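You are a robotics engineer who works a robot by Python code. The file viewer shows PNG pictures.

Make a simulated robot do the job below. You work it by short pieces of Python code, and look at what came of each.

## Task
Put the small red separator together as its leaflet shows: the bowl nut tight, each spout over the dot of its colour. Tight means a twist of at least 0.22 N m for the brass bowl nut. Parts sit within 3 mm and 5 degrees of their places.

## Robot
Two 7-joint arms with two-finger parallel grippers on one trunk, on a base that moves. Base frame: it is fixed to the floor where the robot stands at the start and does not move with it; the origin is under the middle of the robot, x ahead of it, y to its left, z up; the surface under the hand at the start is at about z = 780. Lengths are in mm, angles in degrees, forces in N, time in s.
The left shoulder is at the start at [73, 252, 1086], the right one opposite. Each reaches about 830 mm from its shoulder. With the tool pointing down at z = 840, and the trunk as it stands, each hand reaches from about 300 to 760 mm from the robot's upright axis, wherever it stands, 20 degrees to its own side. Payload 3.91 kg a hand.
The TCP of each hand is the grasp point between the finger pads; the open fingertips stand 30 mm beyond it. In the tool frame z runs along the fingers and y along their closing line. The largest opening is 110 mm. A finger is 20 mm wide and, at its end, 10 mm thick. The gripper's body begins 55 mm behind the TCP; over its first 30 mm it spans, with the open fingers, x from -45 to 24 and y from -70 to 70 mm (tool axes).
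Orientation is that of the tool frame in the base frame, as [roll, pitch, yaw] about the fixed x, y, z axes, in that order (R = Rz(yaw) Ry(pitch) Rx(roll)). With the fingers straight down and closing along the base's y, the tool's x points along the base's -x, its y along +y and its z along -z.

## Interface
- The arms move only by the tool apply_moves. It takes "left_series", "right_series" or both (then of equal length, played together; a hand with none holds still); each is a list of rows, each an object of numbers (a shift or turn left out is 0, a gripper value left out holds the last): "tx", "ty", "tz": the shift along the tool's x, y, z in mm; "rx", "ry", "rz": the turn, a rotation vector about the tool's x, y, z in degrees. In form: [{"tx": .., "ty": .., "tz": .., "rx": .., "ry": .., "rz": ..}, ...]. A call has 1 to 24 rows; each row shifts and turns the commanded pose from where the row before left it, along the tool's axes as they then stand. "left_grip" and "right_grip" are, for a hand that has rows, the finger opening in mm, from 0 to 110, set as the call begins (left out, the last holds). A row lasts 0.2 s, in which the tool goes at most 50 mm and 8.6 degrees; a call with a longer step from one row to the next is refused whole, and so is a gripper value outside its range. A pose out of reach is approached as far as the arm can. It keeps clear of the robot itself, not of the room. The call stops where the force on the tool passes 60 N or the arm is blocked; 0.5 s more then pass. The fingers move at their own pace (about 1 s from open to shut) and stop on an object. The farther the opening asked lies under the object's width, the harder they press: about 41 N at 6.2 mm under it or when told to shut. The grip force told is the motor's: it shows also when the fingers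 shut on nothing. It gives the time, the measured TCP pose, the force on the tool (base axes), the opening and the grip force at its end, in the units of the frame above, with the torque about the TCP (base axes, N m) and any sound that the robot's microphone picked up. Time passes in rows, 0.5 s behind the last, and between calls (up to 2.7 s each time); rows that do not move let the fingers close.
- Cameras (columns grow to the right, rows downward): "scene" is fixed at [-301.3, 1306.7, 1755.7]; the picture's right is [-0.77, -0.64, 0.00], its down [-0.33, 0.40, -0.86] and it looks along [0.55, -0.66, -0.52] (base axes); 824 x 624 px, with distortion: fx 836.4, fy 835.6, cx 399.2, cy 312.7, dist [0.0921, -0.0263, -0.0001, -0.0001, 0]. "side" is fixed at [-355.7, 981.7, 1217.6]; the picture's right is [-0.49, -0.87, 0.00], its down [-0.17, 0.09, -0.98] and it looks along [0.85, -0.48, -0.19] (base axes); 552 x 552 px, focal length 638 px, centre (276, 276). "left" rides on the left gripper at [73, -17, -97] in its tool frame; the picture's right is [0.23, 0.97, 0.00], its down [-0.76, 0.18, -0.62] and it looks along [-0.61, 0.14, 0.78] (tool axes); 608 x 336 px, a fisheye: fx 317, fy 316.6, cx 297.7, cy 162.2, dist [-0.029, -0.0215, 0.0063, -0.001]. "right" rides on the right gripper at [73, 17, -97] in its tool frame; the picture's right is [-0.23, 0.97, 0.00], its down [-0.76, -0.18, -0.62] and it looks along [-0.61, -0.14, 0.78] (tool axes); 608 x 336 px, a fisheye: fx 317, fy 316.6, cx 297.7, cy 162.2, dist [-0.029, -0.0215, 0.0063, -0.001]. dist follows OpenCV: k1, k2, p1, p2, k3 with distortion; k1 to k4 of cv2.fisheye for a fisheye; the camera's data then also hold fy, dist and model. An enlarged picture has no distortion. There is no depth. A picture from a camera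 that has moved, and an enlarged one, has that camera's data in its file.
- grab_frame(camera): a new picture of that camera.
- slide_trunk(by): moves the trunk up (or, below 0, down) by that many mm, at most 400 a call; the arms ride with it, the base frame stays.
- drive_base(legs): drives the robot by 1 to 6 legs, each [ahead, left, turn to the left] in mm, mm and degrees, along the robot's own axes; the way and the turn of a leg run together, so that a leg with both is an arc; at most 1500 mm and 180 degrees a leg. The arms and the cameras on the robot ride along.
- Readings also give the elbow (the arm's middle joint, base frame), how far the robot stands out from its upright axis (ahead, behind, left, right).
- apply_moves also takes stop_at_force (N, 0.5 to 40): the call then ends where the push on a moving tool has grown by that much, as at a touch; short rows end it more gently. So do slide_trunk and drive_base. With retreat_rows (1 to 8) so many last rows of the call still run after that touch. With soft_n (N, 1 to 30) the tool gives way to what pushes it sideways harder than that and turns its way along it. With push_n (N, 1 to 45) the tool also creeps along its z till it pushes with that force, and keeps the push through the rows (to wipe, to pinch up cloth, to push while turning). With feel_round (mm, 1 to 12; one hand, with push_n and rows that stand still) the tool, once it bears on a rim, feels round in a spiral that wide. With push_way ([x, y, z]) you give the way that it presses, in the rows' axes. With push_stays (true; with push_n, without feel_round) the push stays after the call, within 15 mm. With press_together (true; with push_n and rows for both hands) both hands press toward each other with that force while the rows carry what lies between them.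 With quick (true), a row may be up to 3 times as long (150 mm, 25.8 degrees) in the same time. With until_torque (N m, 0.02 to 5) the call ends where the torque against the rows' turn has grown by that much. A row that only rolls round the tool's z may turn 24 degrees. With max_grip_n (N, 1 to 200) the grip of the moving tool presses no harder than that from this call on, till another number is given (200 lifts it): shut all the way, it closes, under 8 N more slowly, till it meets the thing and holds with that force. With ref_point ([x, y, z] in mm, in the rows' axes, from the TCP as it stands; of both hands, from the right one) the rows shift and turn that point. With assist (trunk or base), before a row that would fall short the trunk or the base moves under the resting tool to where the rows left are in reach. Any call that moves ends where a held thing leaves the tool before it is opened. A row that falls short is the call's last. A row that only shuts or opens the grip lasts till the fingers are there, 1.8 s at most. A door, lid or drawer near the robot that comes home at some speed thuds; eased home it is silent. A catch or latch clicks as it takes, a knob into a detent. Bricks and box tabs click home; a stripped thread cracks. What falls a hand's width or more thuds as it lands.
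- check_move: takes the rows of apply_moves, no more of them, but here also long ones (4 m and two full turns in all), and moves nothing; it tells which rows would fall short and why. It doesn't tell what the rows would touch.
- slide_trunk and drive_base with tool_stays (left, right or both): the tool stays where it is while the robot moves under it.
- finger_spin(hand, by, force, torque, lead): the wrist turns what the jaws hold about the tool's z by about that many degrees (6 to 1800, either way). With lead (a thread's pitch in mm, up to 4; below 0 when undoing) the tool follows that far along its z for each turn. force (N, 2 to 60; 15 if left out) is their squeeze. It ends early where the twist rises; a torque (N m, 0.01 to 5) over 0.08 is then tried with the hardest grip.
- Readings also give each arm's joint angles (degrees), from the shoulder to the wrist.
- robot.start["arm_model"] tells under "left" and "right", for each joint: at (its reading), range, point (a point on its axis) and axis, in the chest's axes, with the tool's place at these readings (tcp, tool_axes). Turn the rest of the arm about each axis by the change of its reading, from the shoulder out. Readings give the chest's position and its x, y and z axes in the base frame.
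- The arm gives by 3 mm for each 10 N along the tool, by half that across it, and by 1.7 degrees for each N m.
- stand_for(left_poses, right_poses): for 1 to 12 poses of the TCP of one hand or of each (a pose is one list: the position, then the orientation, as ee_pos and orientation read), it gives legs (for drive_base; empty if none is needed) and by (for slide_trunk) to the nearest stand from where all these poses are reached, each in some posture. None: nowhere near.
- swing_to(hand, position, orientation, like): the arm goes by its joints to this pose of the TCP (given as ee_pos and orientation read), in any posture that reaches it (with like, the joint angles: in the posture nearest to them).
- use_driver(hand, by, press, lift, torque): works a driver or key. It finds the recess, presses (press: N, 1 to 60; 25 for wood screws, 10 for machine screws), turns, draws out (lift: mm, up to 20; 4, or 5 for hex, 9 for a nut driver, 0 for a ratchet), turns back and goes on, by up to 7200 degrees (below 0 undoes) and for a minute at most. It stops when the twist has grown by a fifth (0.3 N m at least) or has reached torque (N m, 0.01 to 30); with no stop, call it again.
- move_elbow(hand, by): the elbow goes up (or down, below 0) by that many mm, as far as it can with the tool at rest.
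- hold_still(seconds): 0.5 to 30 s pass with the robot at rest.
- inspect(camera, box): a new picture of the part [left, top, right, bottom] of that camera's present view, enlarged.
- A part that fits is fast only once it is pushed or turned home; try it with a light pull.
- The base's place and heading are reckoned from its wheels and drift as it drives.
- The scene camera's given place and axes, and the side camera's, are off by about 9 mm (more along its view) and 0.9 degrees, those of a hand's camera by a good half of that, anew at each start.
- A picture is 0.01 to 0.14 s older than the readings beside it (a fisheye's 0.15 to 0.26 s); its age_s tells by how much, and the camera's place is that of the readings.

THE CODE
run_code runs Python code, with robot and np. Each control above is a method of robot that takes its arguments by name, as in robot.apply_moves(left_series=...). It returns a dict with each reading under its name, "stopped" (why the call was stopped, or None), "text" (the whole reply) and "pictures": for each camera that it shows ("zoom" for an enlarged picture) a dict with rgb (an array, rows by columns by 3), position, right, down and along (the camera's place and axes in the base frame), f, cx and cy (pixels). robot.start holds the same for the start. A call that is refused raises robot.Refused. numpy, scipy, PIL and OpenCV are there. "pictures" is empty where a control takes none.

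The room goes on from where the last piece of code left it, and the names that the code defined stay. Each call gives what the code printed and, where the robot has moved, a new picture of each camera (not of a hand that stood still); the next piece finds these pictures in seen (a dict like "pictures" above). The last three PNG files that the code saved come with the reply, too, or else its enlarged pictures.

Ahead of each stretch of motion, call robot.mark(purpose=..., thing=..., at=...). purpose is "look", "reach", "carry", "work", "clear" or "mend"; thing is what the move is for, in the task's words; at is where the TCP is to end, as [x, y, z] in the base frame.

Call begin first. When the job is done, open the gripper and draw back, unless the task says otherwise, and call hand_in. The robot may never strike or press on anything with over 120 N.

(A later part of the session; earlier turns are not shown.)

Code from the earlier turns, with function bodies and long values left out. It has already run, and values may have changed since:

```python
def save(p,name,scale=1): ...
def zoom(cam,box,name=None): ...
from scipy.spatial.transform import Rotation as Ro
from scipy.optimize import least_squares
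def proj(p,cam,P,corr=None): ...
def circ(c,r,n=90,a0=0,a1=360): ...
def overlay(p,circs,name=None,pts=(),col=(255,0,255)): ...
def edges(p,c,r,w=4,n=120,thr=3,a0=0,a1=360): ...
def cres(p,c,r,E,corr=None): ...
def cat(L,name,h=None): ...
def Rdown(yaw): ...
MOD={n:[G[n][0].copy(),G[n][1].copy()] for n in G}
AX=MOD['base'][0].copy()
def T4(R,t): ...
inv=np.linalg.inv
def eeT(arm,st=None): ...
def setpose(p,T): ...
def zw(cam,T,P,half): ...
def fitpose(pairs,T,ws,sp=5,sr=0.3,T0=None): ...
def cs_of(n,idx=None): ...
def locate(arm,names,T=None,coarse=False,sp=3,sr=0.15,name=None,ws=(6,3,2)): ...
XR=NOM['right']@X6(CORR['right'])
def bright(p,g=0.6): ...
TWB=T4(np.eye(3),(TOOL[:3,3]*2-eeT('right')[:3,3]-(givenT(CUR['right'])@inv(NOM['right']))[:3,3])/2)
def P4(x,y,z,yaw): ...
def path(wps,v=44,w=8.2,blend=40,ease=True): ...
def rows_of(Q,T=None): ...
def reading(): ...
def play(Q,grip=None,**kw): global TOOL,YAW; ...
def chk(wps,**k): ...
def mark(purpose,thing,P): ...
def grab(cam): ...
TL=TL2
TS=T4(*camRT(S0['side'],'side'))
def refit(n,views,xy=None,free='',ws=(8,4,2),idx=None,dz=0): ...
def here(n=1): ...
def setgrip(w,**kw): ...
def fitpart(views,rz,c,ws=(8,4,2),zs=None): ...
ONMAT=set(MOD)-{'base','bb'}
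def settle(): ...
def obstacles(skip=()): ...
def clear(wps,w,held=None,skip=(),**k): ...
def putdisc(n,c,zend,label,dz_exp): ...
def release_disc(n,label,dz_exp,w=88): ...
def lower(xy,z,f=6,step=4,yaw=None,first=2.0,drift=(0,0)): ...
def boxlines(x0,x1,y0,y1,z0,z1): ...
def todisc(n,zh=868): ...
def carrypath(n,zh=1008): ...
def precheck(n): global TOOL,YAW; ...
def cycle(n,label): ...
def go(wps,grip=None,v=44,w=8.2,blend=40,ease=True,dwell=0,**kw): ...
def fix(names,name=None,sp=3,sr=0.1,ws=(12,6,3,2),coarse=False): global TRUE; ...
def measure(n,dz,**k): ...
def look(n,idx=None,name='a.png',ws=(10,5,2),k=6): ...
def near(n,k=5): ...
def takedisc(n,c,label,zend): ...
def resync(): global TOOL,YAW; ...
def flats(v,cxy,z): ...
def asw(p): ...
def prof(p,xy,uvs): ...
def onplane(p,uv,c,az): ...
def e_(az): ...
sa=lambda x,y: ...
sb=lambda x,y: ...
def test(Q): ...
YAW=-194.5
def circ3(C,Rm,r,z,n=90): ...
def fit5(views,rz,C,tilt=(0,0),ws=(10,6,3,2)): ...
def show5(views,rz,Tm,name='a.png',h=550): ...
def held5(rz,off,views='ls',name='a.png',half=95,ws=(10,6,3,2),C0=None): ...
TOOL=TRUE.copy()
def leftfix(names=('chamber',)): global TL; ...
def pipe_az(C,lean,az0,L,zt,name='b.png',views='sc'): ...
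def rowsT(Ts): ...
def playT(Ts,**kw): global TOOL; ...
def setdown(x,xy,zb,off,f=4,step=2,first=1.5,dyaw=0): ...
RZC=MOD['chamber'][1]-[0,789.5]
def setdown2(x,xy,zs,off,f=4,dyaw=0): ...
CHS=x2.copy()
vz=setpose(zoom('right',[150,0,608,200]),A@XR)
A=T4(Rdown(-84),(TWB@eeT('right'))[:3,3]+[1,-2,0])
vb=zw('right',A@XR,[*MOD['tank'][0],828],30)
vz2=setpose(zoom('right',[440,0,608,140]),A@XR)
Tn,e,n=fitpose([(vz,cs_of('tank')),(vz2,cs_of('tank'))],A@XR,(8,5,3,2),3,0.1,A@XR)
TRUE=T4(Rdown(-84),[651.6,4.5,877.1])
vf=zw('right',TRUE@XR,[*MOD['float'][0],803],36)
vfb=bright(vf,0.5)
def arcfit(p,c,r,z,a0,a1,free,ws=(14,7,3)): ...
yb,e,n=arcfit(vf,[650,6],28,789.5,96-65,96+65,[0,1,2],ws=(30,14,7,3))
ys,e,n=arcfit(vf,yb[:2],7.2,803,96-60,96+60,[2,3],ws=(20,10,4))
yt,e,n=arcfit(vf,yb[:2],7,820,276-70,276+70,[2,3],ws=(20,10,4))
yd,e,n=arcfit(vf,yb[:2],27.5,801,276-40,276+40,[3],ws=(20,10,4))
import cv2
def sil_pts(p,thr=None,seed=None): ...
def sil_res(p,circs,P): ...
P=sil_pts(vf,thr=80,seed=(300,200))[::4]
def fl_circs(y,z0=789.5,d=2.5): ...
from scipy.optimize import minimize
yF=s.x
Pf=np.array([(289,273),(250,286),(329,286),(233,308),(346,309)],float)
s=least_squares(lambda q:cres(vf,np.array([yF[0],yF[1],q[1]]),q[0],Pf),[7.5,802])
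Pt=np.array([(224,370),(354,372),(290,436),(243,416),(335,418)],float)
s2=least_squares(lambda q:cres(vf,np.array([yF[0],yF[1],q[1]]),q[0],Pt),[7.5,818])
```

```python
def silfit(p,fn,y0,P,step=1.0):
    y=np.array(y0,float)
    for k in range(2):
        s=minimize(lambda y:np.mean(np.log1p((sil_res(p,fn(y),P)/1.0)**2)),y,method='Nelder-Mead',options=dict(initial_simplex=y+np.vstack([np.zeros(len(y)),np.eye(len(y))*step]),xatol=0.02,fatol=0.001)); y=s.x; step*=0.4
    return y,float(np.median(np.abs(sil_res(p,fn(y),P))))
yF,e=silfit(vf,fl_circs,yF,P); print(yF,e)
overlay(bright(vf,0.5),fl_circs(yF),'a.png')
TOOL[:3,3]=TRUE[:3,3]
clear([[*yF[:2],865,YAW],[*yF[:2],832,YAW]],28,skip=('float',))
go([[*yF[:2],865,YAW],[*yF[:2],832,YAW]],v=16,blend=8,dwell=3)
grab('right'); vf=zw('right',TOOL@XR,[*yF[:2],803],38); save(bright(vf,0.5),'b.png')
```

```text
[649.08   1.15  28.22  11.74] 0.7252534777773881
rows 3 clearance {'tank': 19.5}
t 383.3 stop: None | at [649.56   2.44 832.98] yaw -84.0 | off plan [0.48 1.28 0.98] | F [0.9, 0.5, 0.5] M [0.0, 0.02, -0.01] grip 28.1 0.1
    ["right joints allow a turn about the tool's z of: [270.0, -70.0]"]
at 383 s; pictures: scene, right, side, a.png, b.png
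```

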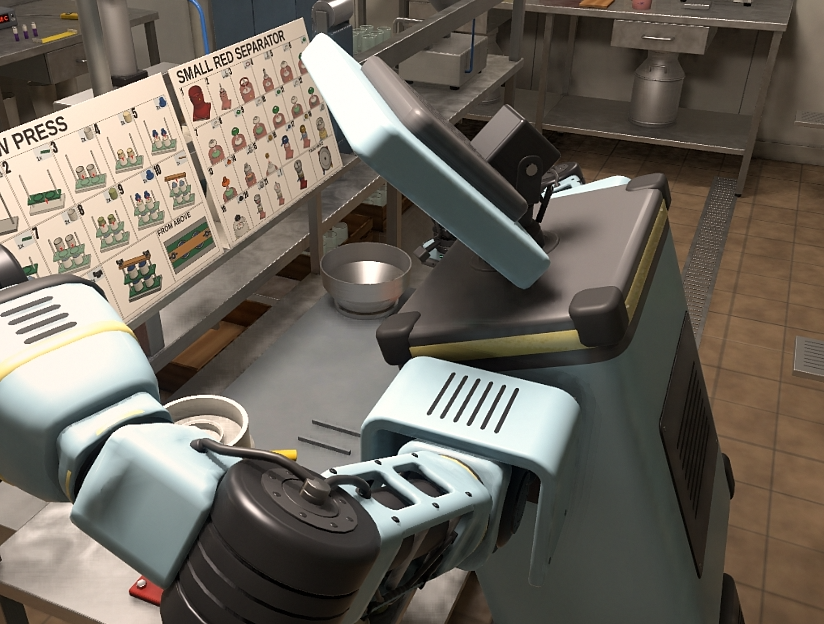

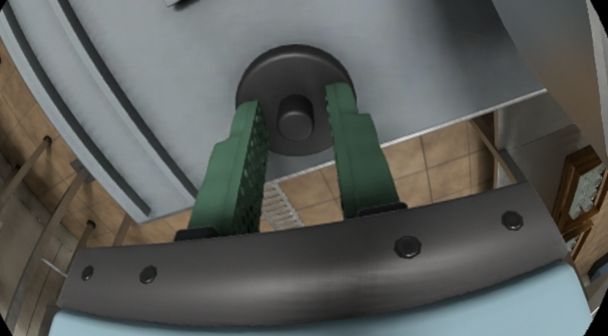

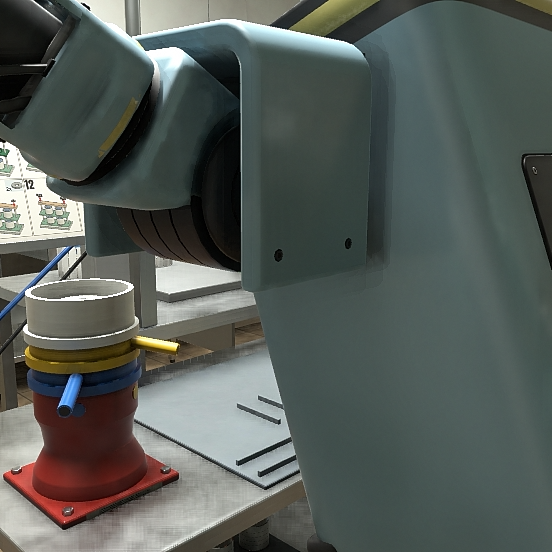

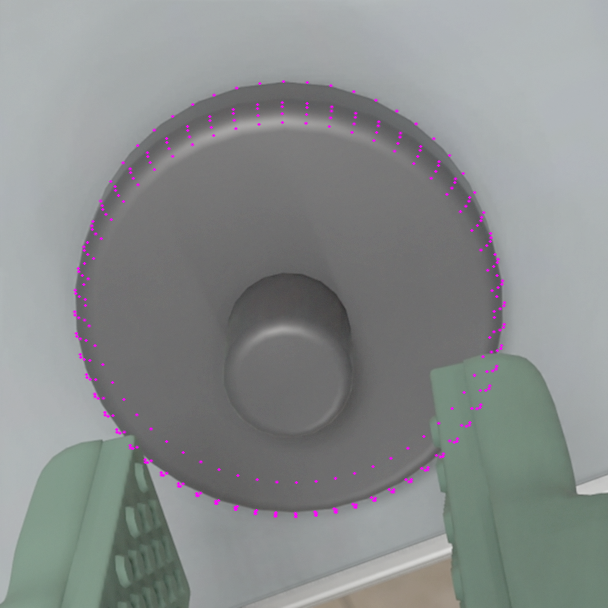

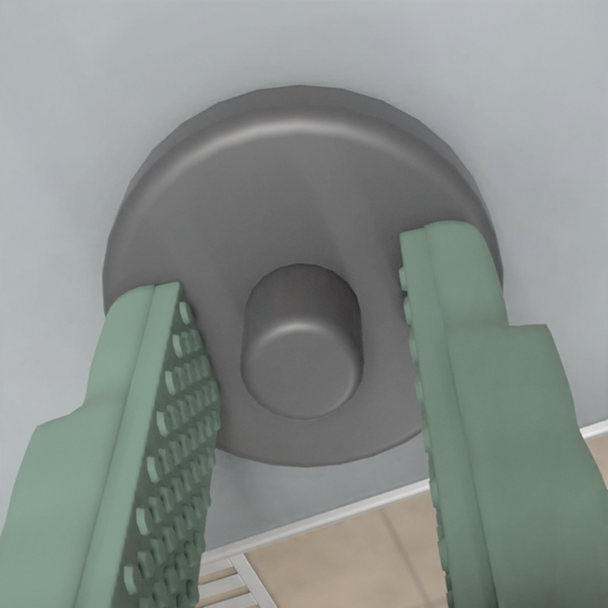

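```python
setgrip(0,max_grip_n=25); settle()
TRUE=TOOL.copy(); TRUE[2,3]=833.0
grab('right'); vf=zw('right',TRUE@XR,[*yF[:2],803],38)
P=sil_pts(vf,thr=80,seed=(300,180))[::3]
from PIL import Image, ImageDraw
y2,e=silfit(vf,fl_circs,[yF[0],yF[1],28,10.5],P); print(y2,e,(inv(TRUE)@[y2[0],y2[1],789.5,1])[:3])
im=overlay(bright(vf,0.5),fl_circs(y2)+[([y2[0],y2[1],800],8),([y2[0],y2[1],813.3],8)]); im=np.array(im); 
for a_,b_ in P.astype(int): im[b_,a_]=(255,255,0)
Image.fromarray(im).save('a.png')
```

```text
t 384.4 stop: None grip 14.7 21.1 F [0.5, -0.6, -0.5] M [0.0, 0.01, 0.04]
[649.21   0.43  28.63  10.87] 1.6995676424409059 [-0.73  0.06 43.5 ]
at 385 s; pictures: scene, right, side, a.png
```

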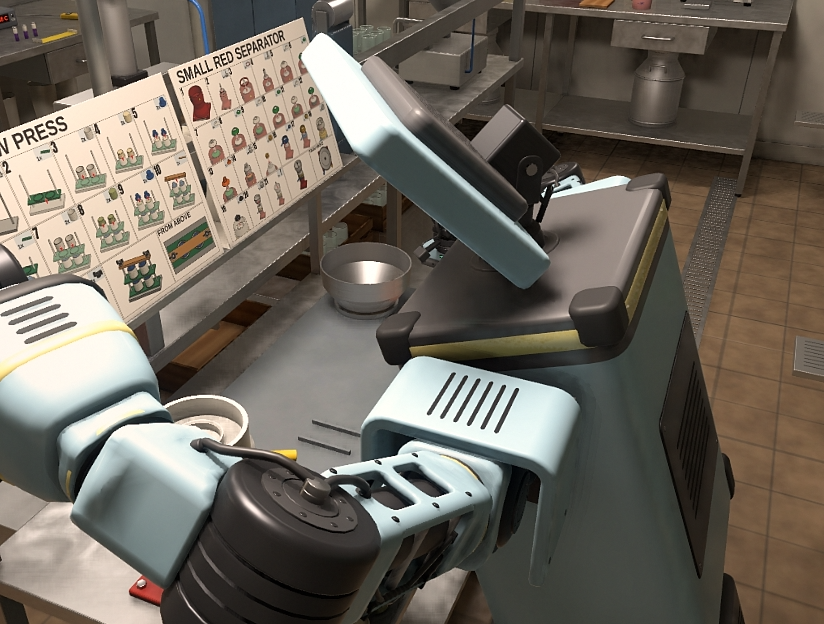

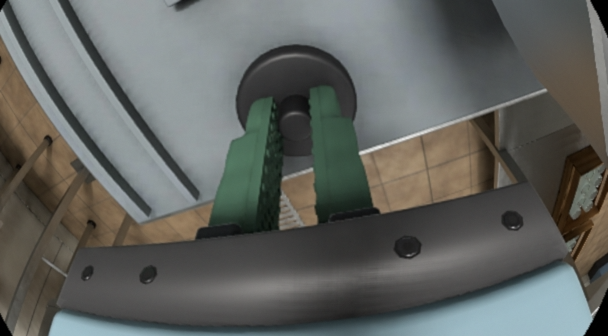

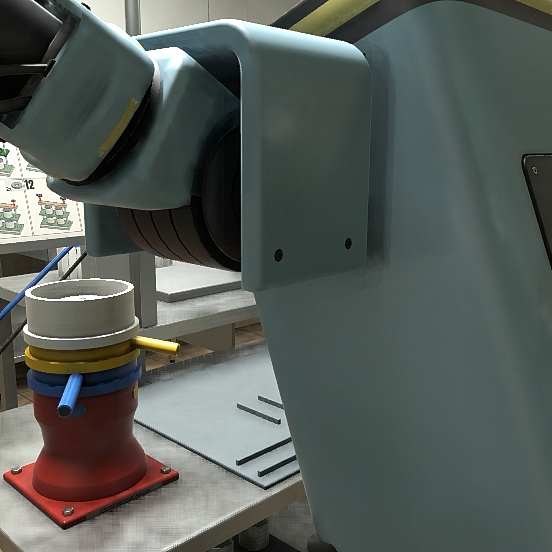

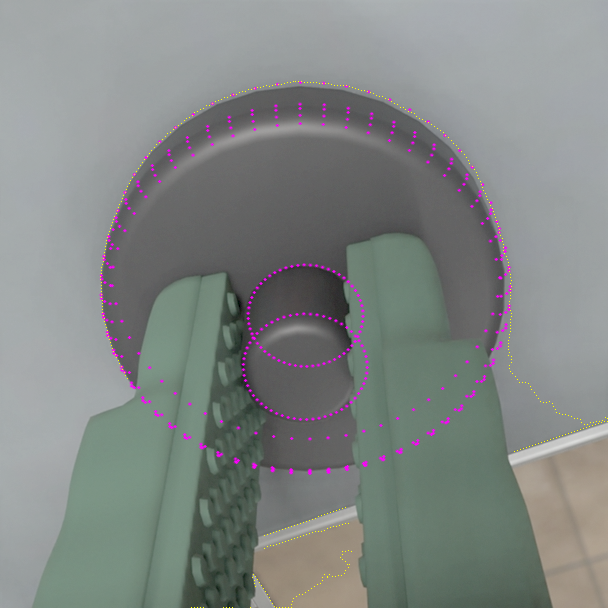

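```python
off=np.array([-0.7,0.0,43.5]); TOOL[2,3]=833.0
p0=TOOL[:3,3].copy(); D=CHS[:2]-(TOOL[:3,:3]@off)[:2]
wps=[[*p0[:2],890,YAW],[*(p0[:2]+0.18*(D-p0[:2])),985,YAW],[*(p0[:2]+0.82*(D-p0[:2])),1110,YAW],[*D,1110,YAW],[*D,1085,YAW]]
STACK=[(72,1000.6),(66,1046.5)]
clear(wps[:-1],15,held=(off[0],off[1],28.5,off[2]),skip=('float',),blend=25); chk(wps,blend=25)
Q=path(wps,blend=25); print(len(Q)); print(np.round(Q[-8:],0)); print(test([Q[-1],Q[-1]-[0,0,28,0]]))
```

```text
rows 24 clearance {'tank': 19.6, 'sep': 20.0}
every row is in reach
24
[[ 509.  591. 1092.  -84.]
 [ 499.  632. 1102.  -84.]
 [ 490.  673. 1109.  -84.]
 [ 480.  715. 1110.  -84.]
 [ 470.  757. 1110.  -84.]
 [ 461.  793. 1110.  -84.]
 [ 457.  810. 1096.  -84.]
 [ 457.  811. 1085.  -84.]]
every row is in reach
at 385 s; pictures: scene, side
```

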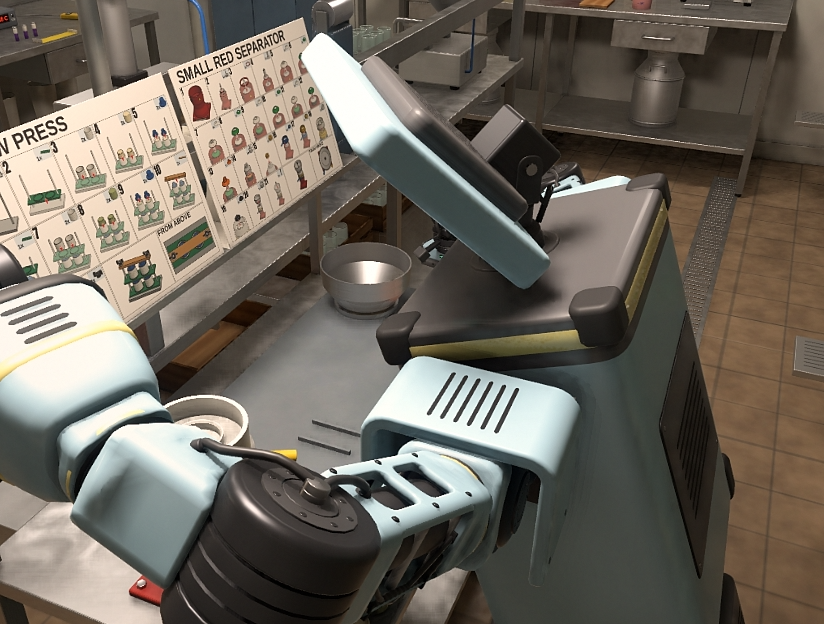

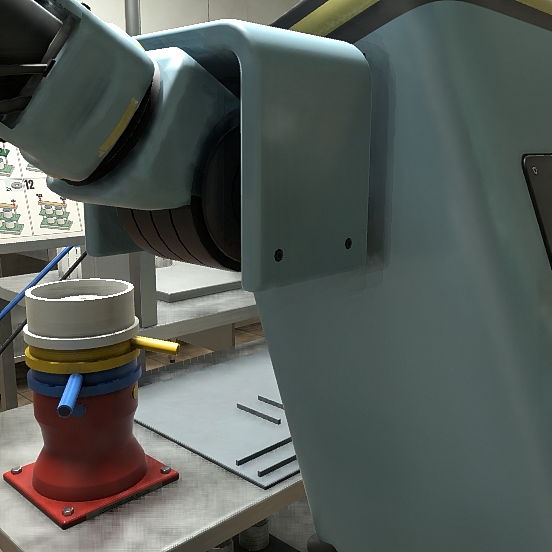

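```python
mark('carry','float',[*D,1060.2])
go(wps,blend=25,dwell=3); ONMAT.discard('float')
MOD['chamberS']=[CHS[:2].copy(),RZC[:3]+[0,CHS[2]]]
fix(['chamberS'],name='a.png')
Pf=(TRUE@[*off,1])[:3]; print('float bottom',Pf,Pf[:2]-CHS[:2])
grab('left'); grab('side')
vs=[zw('left',TL,Pf,50),zw('right',TRUE@XR,Pf,50),zw('side',TS,Pf+[0,0,10],50)]
cat([overlay(bright(v,0.7),fl_circs([Pf[0],Pf[1],28,10.5],z0=Pf[2])[:3]+[([*CHS[:2],CHS[2]+41.8],33)]) for v in vs],'b.png',h=500)
```

```text
t 390.1 stop: None | at [ 456.66  809.04 1087.98] yaw -84.0 | off plan [-0.16 -1.99  2.98] | F [-0.1, 0.3, -0.7] M [-0.01, 0.0, -0.04] grip 14.7 20.5
    ["right joints allow a turn about the tool's z of: [170.0, -170.0]"]
locate right res 0.24 n 156 shift(world) [ 0.05 -2.11  2.93] rot [-0.  0.  0.]
  tool [ 456.87  808.91 1087.93] vs plan [ 0.05 -2.12  2.93] yaw -84.00
float bottom [ 456.95  808.22 1044.43] [ 0.06 -2.12]
at 391 s; pictures: scene, right, side, a.png, b.png
```

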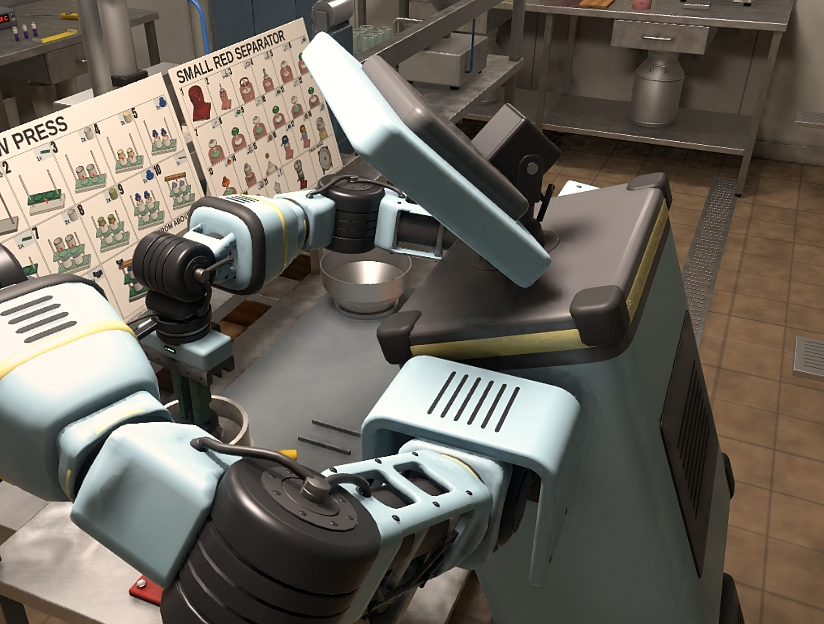

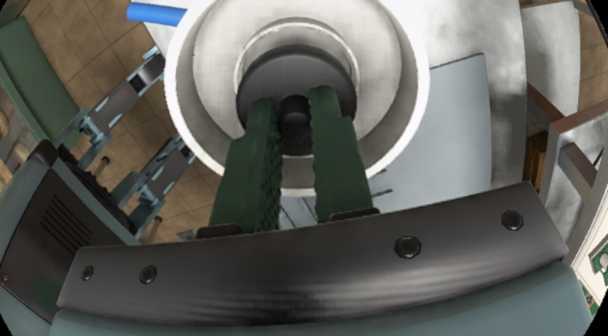

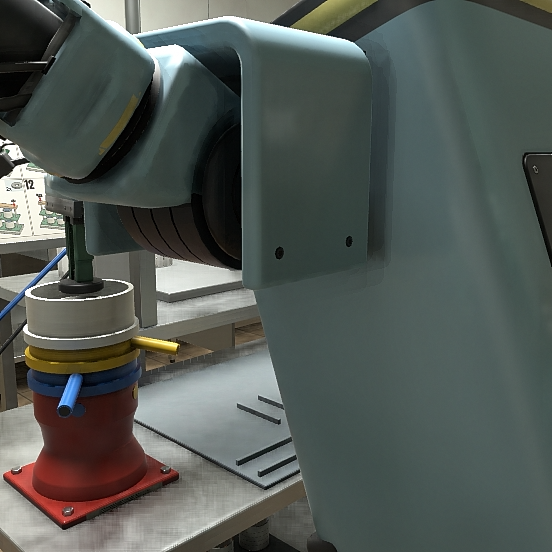

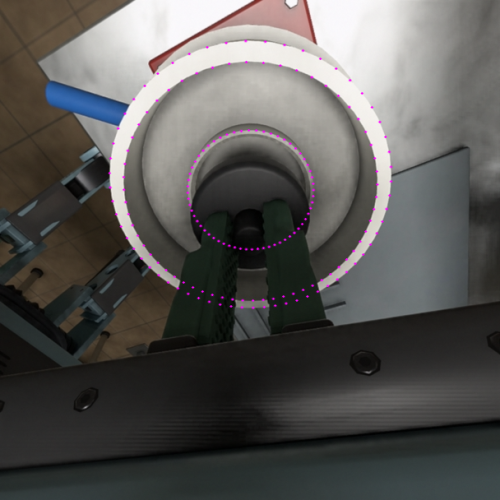

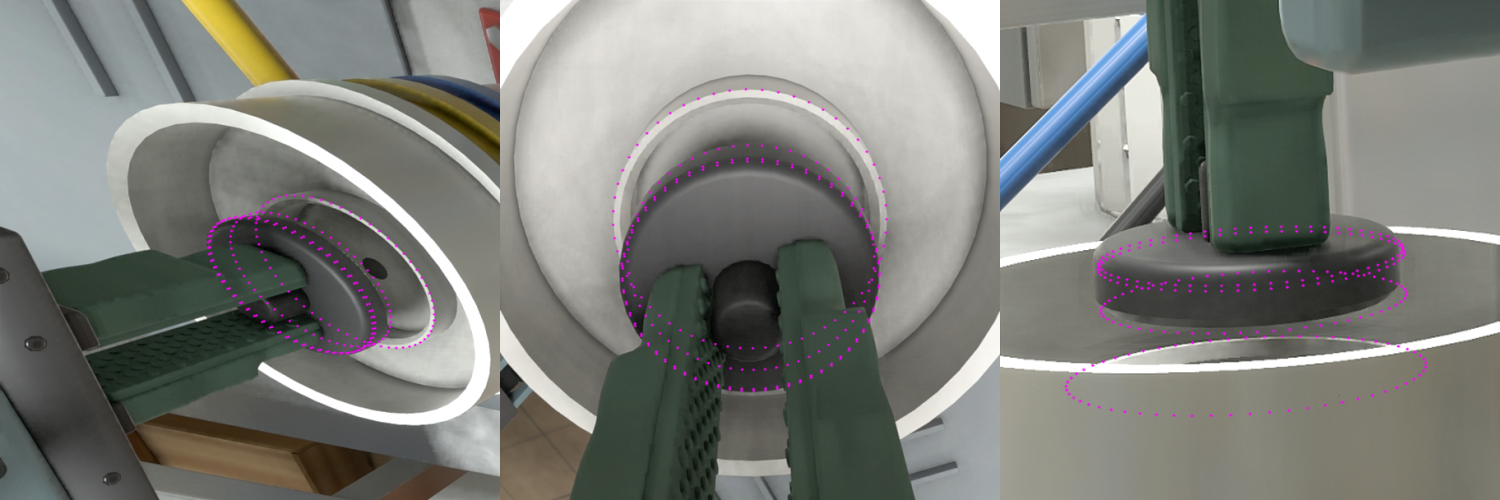

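```python
off=np.array([0.1,0.0,42.1]); D=CHS[:2]-(TOOL[:3,:3]@off)[:2]
Q=np.array([[*D,z,YAW] for z in[1084.5,1080,1076,1072,1068,1064.5,1062,1060.3,1058.8,1057.3,1056]])
play(Q,stop_at_force=3); settle()
fix(['chamberS'])
Pf=(TRUE@[*off,1])[:3]; print('float bottom',Pf,Pf[:2]-CHS[:2],'floor',CHS[2]+28.2)
grab('left')
vs=[zw('left',TL,Pf+[0,0,10],50),zw('right',TRUE@XR,Pf,50)]
cat([overlay(bright(v,0.7),fl_circs([Pf[0],Pf[1],28,10.5],z0=Pf[2])[2:3]+[([*CHS[:2],CHS[2]+41.8],33)]) for v in vs],'b.png',h=500)
```

```text
t 393.4 stop: stopped in row 11 (right hand): the force on the tool changed by as much as was asked; the commanded pose now lies on the row's line, as far along as the tool got | at [ 455.76  811.84 1059.38] yaw -84.0 | off plan [-1.15  1.6   3.38] | F [0.4, 0.8, 0.1] M [0.0, 0.0, -0.01] grip 14.7 21.1
    ["right joints allow a turn about the tool's z of: [170.0, -170.0]", "stopped in row 11 (right hand): the force on the tool changed by as much as was asked; the commanded pose now lies on the row's line, as far along as the tool got"]
locate right res 0.24 n 157 shift(world) [-0.21 -1.7  -0.23] rot [0. 0. 0.]
  tool [ 455.55  810.14 1059.14] vs plan [-0.2  -1.69 -0.24] yaw -84.00
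float bottom [ 455.54  810.25 1017.04] [-1.35 -0.09] floor 1016.7062547917532
at 394 s; pictures: scene, right, side, b.png
```

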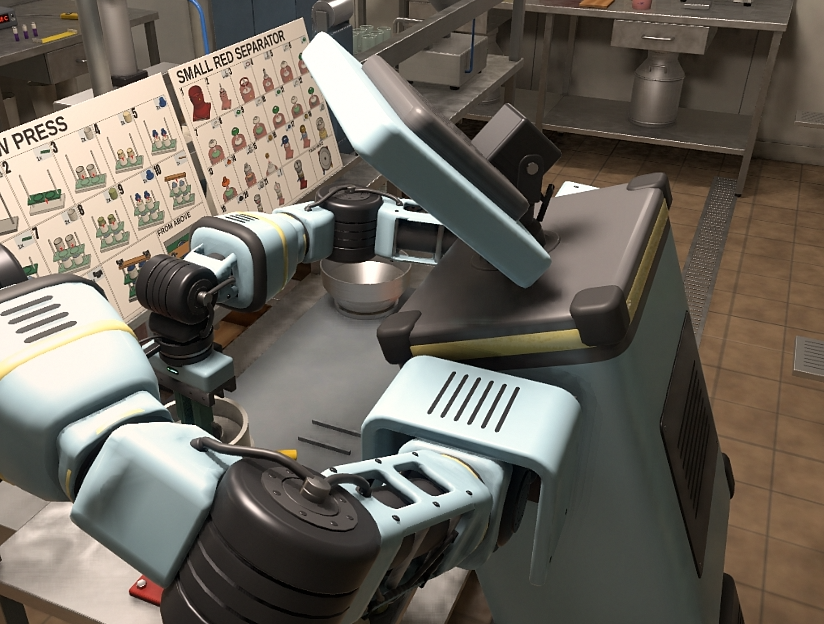

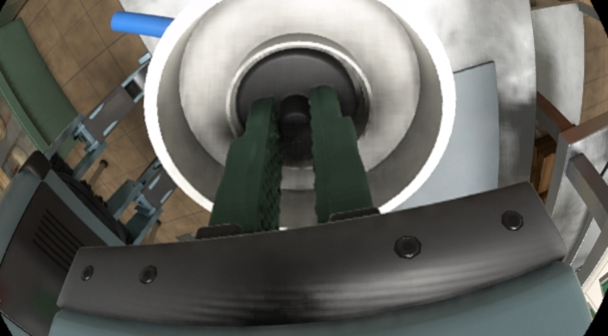

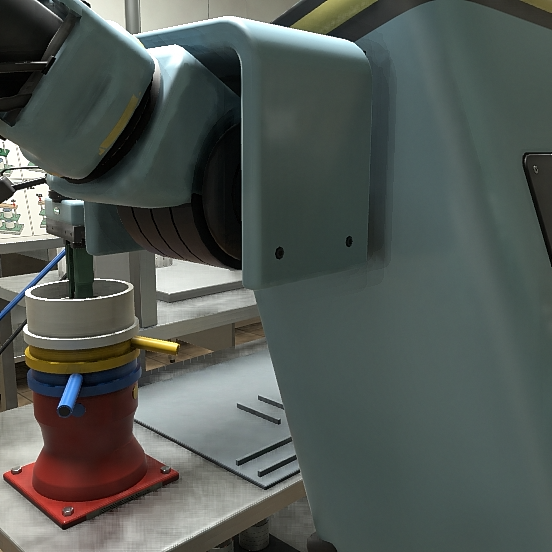

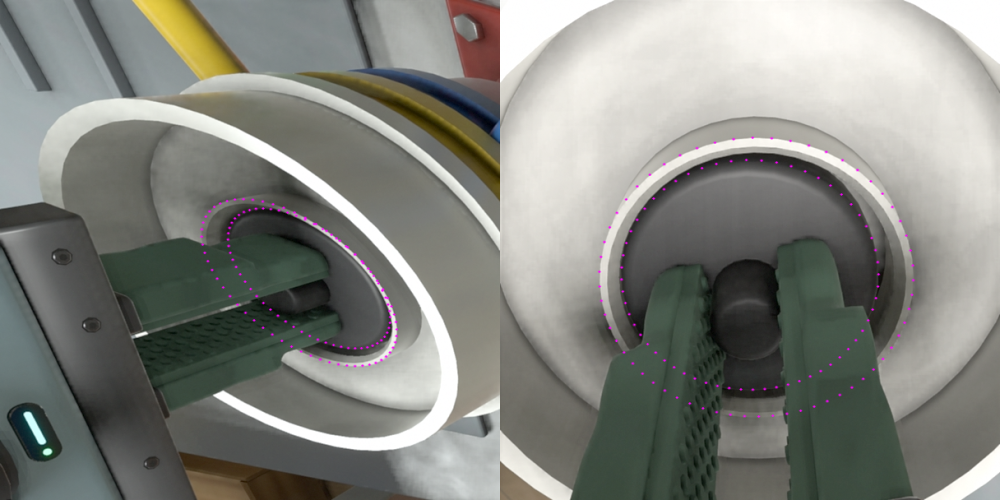

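```python
mark('clear','float',[TOOL[0,3],TOOL[1,3],1100])
setgrip(25,max_grip_n=200); settle()
grab('right'); grab('left')
vs=[zw('left',TL,Pf+[0,0,10],50),zw('right',TRUE@XR,Pf,50)]
cat([overlay(bright(v,0.7),fl_circs([Pf[0],Pf[1],28,10.5],z0=Pf[2])[2:3]+[([Pf[0],Pf[1],Pf[2]+23.5],8)]) for v in vs],'b.png',h=500)
TK=MOD['tank'][0]
for yw in(-84,-60,-40):
  for yp in (yw,yw+30):
    G=TK+97.5*e_(yw+270); D=AX+97.5*e_(yp+270)
    print(yw,yp,G,test([[*TOOL[:2,3],1100,YAW],[*G,950,yw],[*G,883,yw],[*G,960,yw],[*((G+D)/2),1160,yp],[*D,1160,yp],[*D,1130,yp],[*D,1190,yp]]))
```

```text
t 394.4 stop: None grip 24.6 0.1 F [-0.5, 0.0, -0.8] M [0.02, 0.04, 0.01]
-84 -84 [692.91 100.15] every row is in reach
-84 -54 [692.91 100.15] every row is in reach
-60 -60 [705.44  61.59] every row is in reach
-60 -30 [705.44  61.59] every row is in reach
-40 -40 [727.2   35.65] every row is in reach
-40 -10 [727.2   35.65] every row is in reach
at 395 s; pictures: scene, right, side, b.png
```

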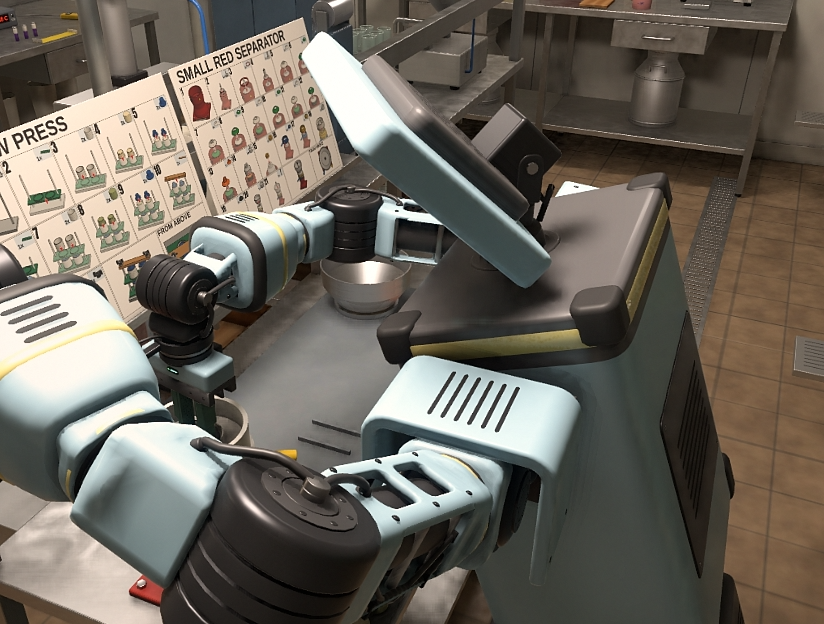

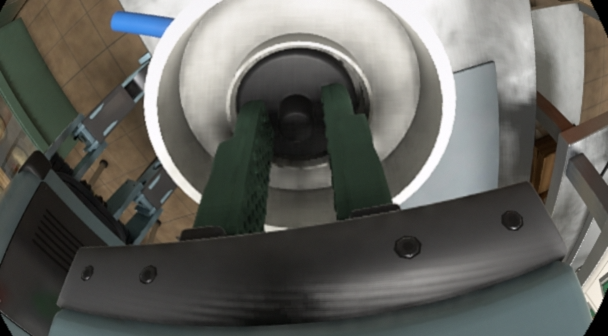

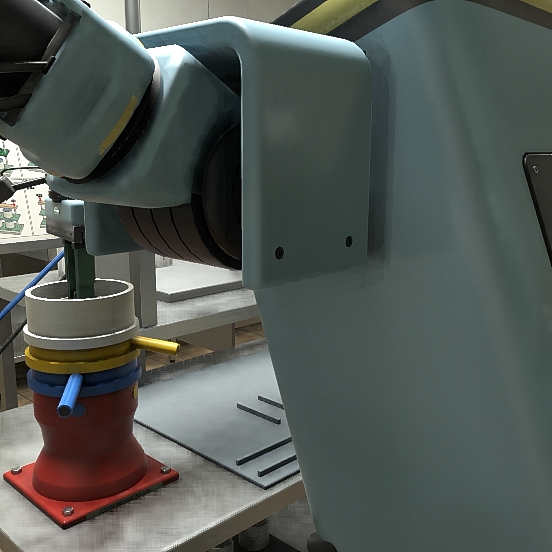

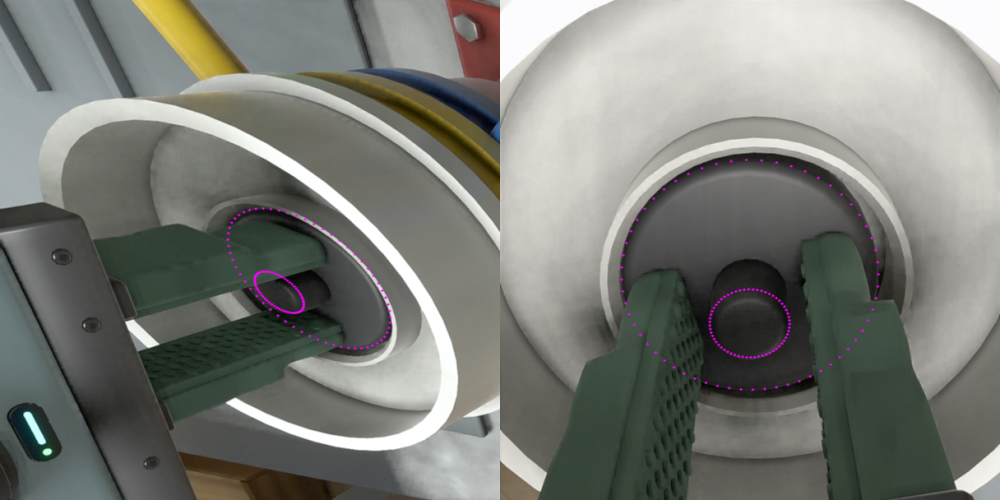

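```python
FLS=Pf.copy()
yw=-84; G=TK+97.5*e_(yw+270); p0=TOOL[:3,3].copy()
wps=[[*p0[:2],1103,YAW],[*(p0[:2]+0.22*(G-p0[:2])),1095,yw],[*(p0[:2]+0.9*(G-p0[:2])),985,yw],[*G,945,yw]]
clear(wps,26,blend=20); print(np.round(path(wps,blend=20),0)[:4])
mark('reach','tank',[*G,883])
go(wps,blend=20,dwell=3)
TRUE=T4(Rdown(YAW),(TWB@eeT('right'))[:3,3]+[0,-1.6,0]); grab('right')
vt=zw('right',TRUE@XR,[*TK,850],125)
overlay(bright(vt,0.8),cs_of('tank'),'a.png')
```

```text
rows 21 clearance {'sep': -17.4, 'tank': 22.0}
[[ 456.  810. 1076.  -84.]
 [ 460.  797. 1102.  -84.]
 [ 473.  757. 1100.  -84.]
 [ 487.  716. 1098.  -84.]]
t 399.8 stop: None | at [692.36 103.44 940.88] yaw -84.0 | off plan [-0.55  3.29 -4.12] | F [-0.8, -0.3, -0.1] M [0.02, -0.01, -0.01] grip 24.6 0.1
    ["right joints allow a turn about the tool's z of: [250.0, -80.0]"]
at 400 s; pictures: scene, right, side, a.png
```

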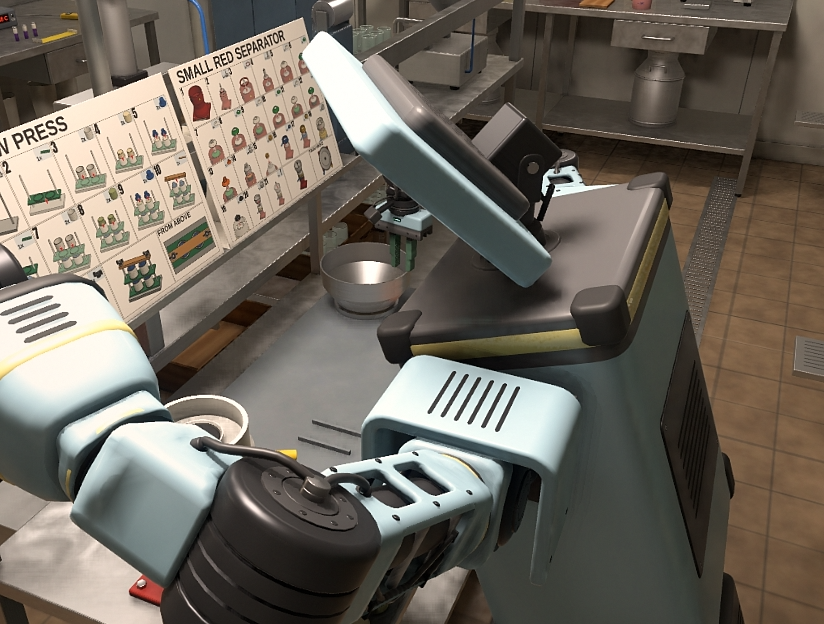

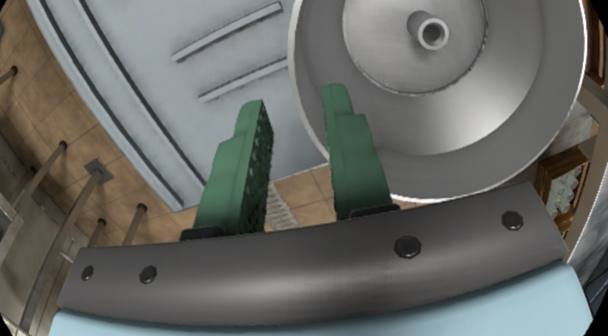

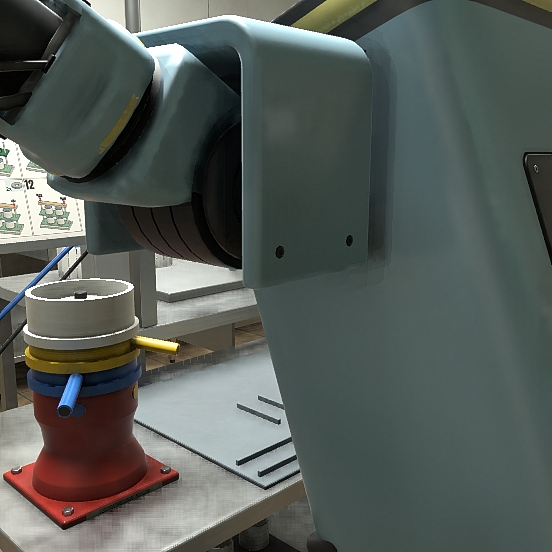

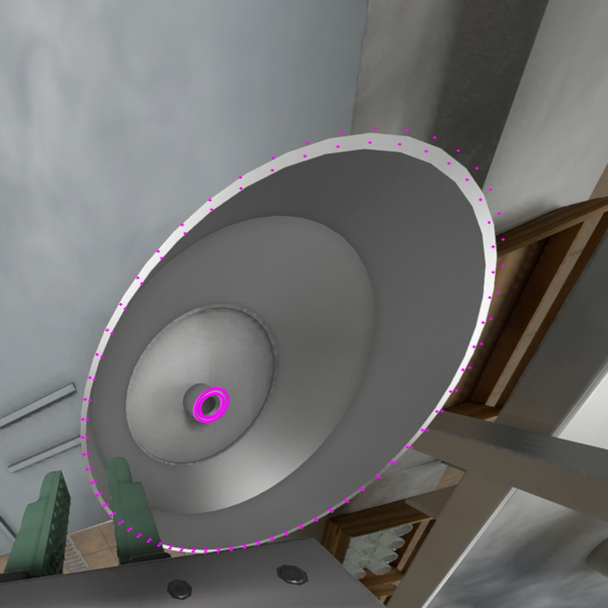

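```python
T1=T4(Rdown(-84),[651.55,4.5,877.0])@XR; T2=TRUE@XR
vb=zw('right',T2,[*TK,825],32); vr=zw('right',T2,[*(TK+90*e_(186)),885],45)
V1=[setpose(vz,T1),setpose(vz2,T1)]; V2=[vt,vb,vr]
names=['rimo','rimi','bosso','bossc']
y=np.array([TK[0],TK[1],99,96.2,892,12,8.8,830.5])
def circs(y): return [(y[2],y[4]),(y[3],y[4]),(y[5],y[7]),(y[6],y[7])]
for w in (10,6,3,2):
    obs=[(p,i,edges(p,[y[0],y[1],z],r,w,n=240 if r>50 else 90,thr=3)) for p in V1+V2 for i,(r,z) in enumerate(circs(y))]; obs=[o for o in obs if len(o[2])>6]
    def f(y):
        C=circs(y); return np.concatenate([cres(p,np.array([y[0],y[1],C[i][1]]),C[i][0],E) for p,i,E in obs])
    s=least_squares(f,y,loss='cauchy',f_scale=max(0.7,w/4)); y=s.x
print(y,np.median(np.abs(s.fun)),len(s.fun))
yT=y.copy()
cs=[([y[0],y[1],z],r) for r,z in circs(y)]
cat([overlay(bright(p,0.8),cs) for p in (V1[1],vt,vb)],'a.png',h=520)
```

```text
[788.37 109.77  97.59  95.51 893.9   11.89   8.89 830.66] 0.44546752828391684 1147
at 400 s; pictures: a.png
```

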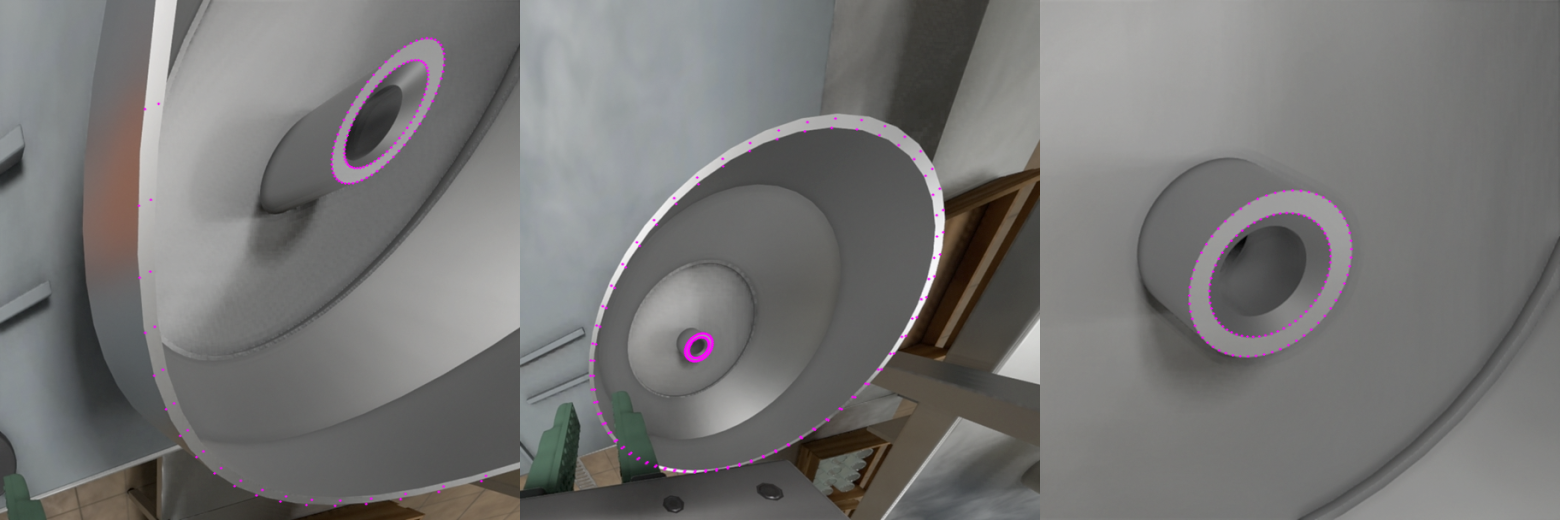

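```python
TK=yT[:2].copy()
def cfit(views,c,r,z,free,ws=(10,5,2),a0=0,a1=360,thr=1.5):
    y=np.array([r,z],float)
    for w in ws:
        obs=[(p,edges(p,[*c,y[1]],y[0],w,n=160,thr=thr,a0=a0,a1=a1)) for p in views]; obs=[o for o in obs if len(o[1])>5]
        def f(q):
            yy=y.copy(); yy[free]=q; return np.concatenate([cres(p,np.array([*c,yy[1]]),yy[0],E) for p,E in obs])
        s=least_squares(f,y[free],loss='cauchy',f_scale=0.8); y[free]=s.x
    return y,float(np.median(np.abs(s.fun))),len(s.fun)
j=cfit([vt,V1[1]],TK,95,847,[0,1],a0=-90,a1=110); print('junction',j)
fl=cfit([vb,V1[1]],TK,12,805,[1],ws=(25,10,4),a0=110,a1=200); print('floor',fl)
bo=cfit([vb,V1[1]],TK,6.5,827.5,[0,1],ws=(14,7,3),a0=-70,a1=40); print('bore',bo)
cs=[([*TK,q[0][1]],q[0][0]) for q in(j,fl,bo)]
cat([overlay(bright(p,0.8),cs) for p in (V1[1],vt,vb)],'a.png',h=520)
```

```text
junction (array([ 91.54, 848.06]), 0.47608643003011863, 184)
floor (array([ 12.  , 804.23]), 0.49631147374733897, 320)
bore (array([  6.56, 827.63]), 0.251003584197237, 320)
at 400 s; pictures: a.png
```

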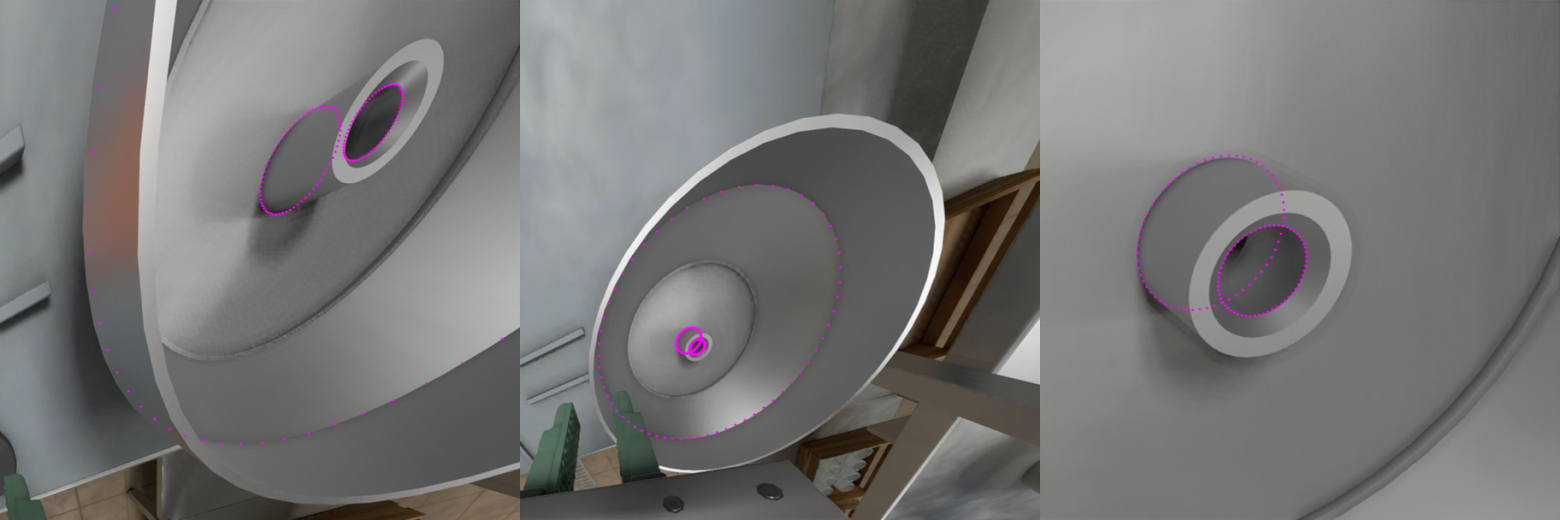

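```python
MOD['tank']=[TK.copy(),np.array([[98.1,893.6],[95.2,893.6],[11.9,830.7],[8.9,830.7]])]
TOOL[:3,3]=TRUE[:3,3]
ea=e_(YAW+270); tl=4.5
Rg=lambda t:Rdown(YAW)@Ro.from_euler('x',-t,degrees=True).as_matrix()
Pg=lambda z:np.r_[TK+(95.6+(z-885)*np.tan(np.radians(tl)))*ea,z]
Ts=[T4(Rg(t),Pg(z)*k+np.r_[TOOL[:2,3],z]*(1-k)) for t,z,k in[(1.5,935,0.4),(3.5,923,0.9),(4.5,908,1),(4.5,895,1),(4.5,887,1),(4.5,885,1),(4.5,885,1),(4.5,885,1)]]
print(Ts[-1].round(3))
playT(Ts); grab('right')
T=locate('right',['tank'],T=TOOL@XR,sp=3,sr=0.2,name='a.png',ws=(8,5,3,2)); TRUE=T@inv(XR)
print('centre in tool',(inv(TRUE)@[*TK,885,1])[:3])
```

```text
[[ -0.1    0.99   0.08 693.29]
 [  0.99   0.1    0.01  99.78]
 [  0.     0.08  -1.   885.  ]
 [  0.     0.     0.     1.  ]]
t 401.5 stop: None | at [695.16 101.24 885.08] off plan [1.87 1.46 0.08] | F [-0.4, -0.8, -0.6] M [0.02, -0.01, -0.01] grip 24.6 0.0
locate right res 0.31 n 169 shift(world) [0.93 0.06 0.2 ] rot [ 0.03 -0.01 -0.01]
centre in tool [-0.02 94.37  7.58]
at 402 s; pictures: scene, right, side, a.png
```

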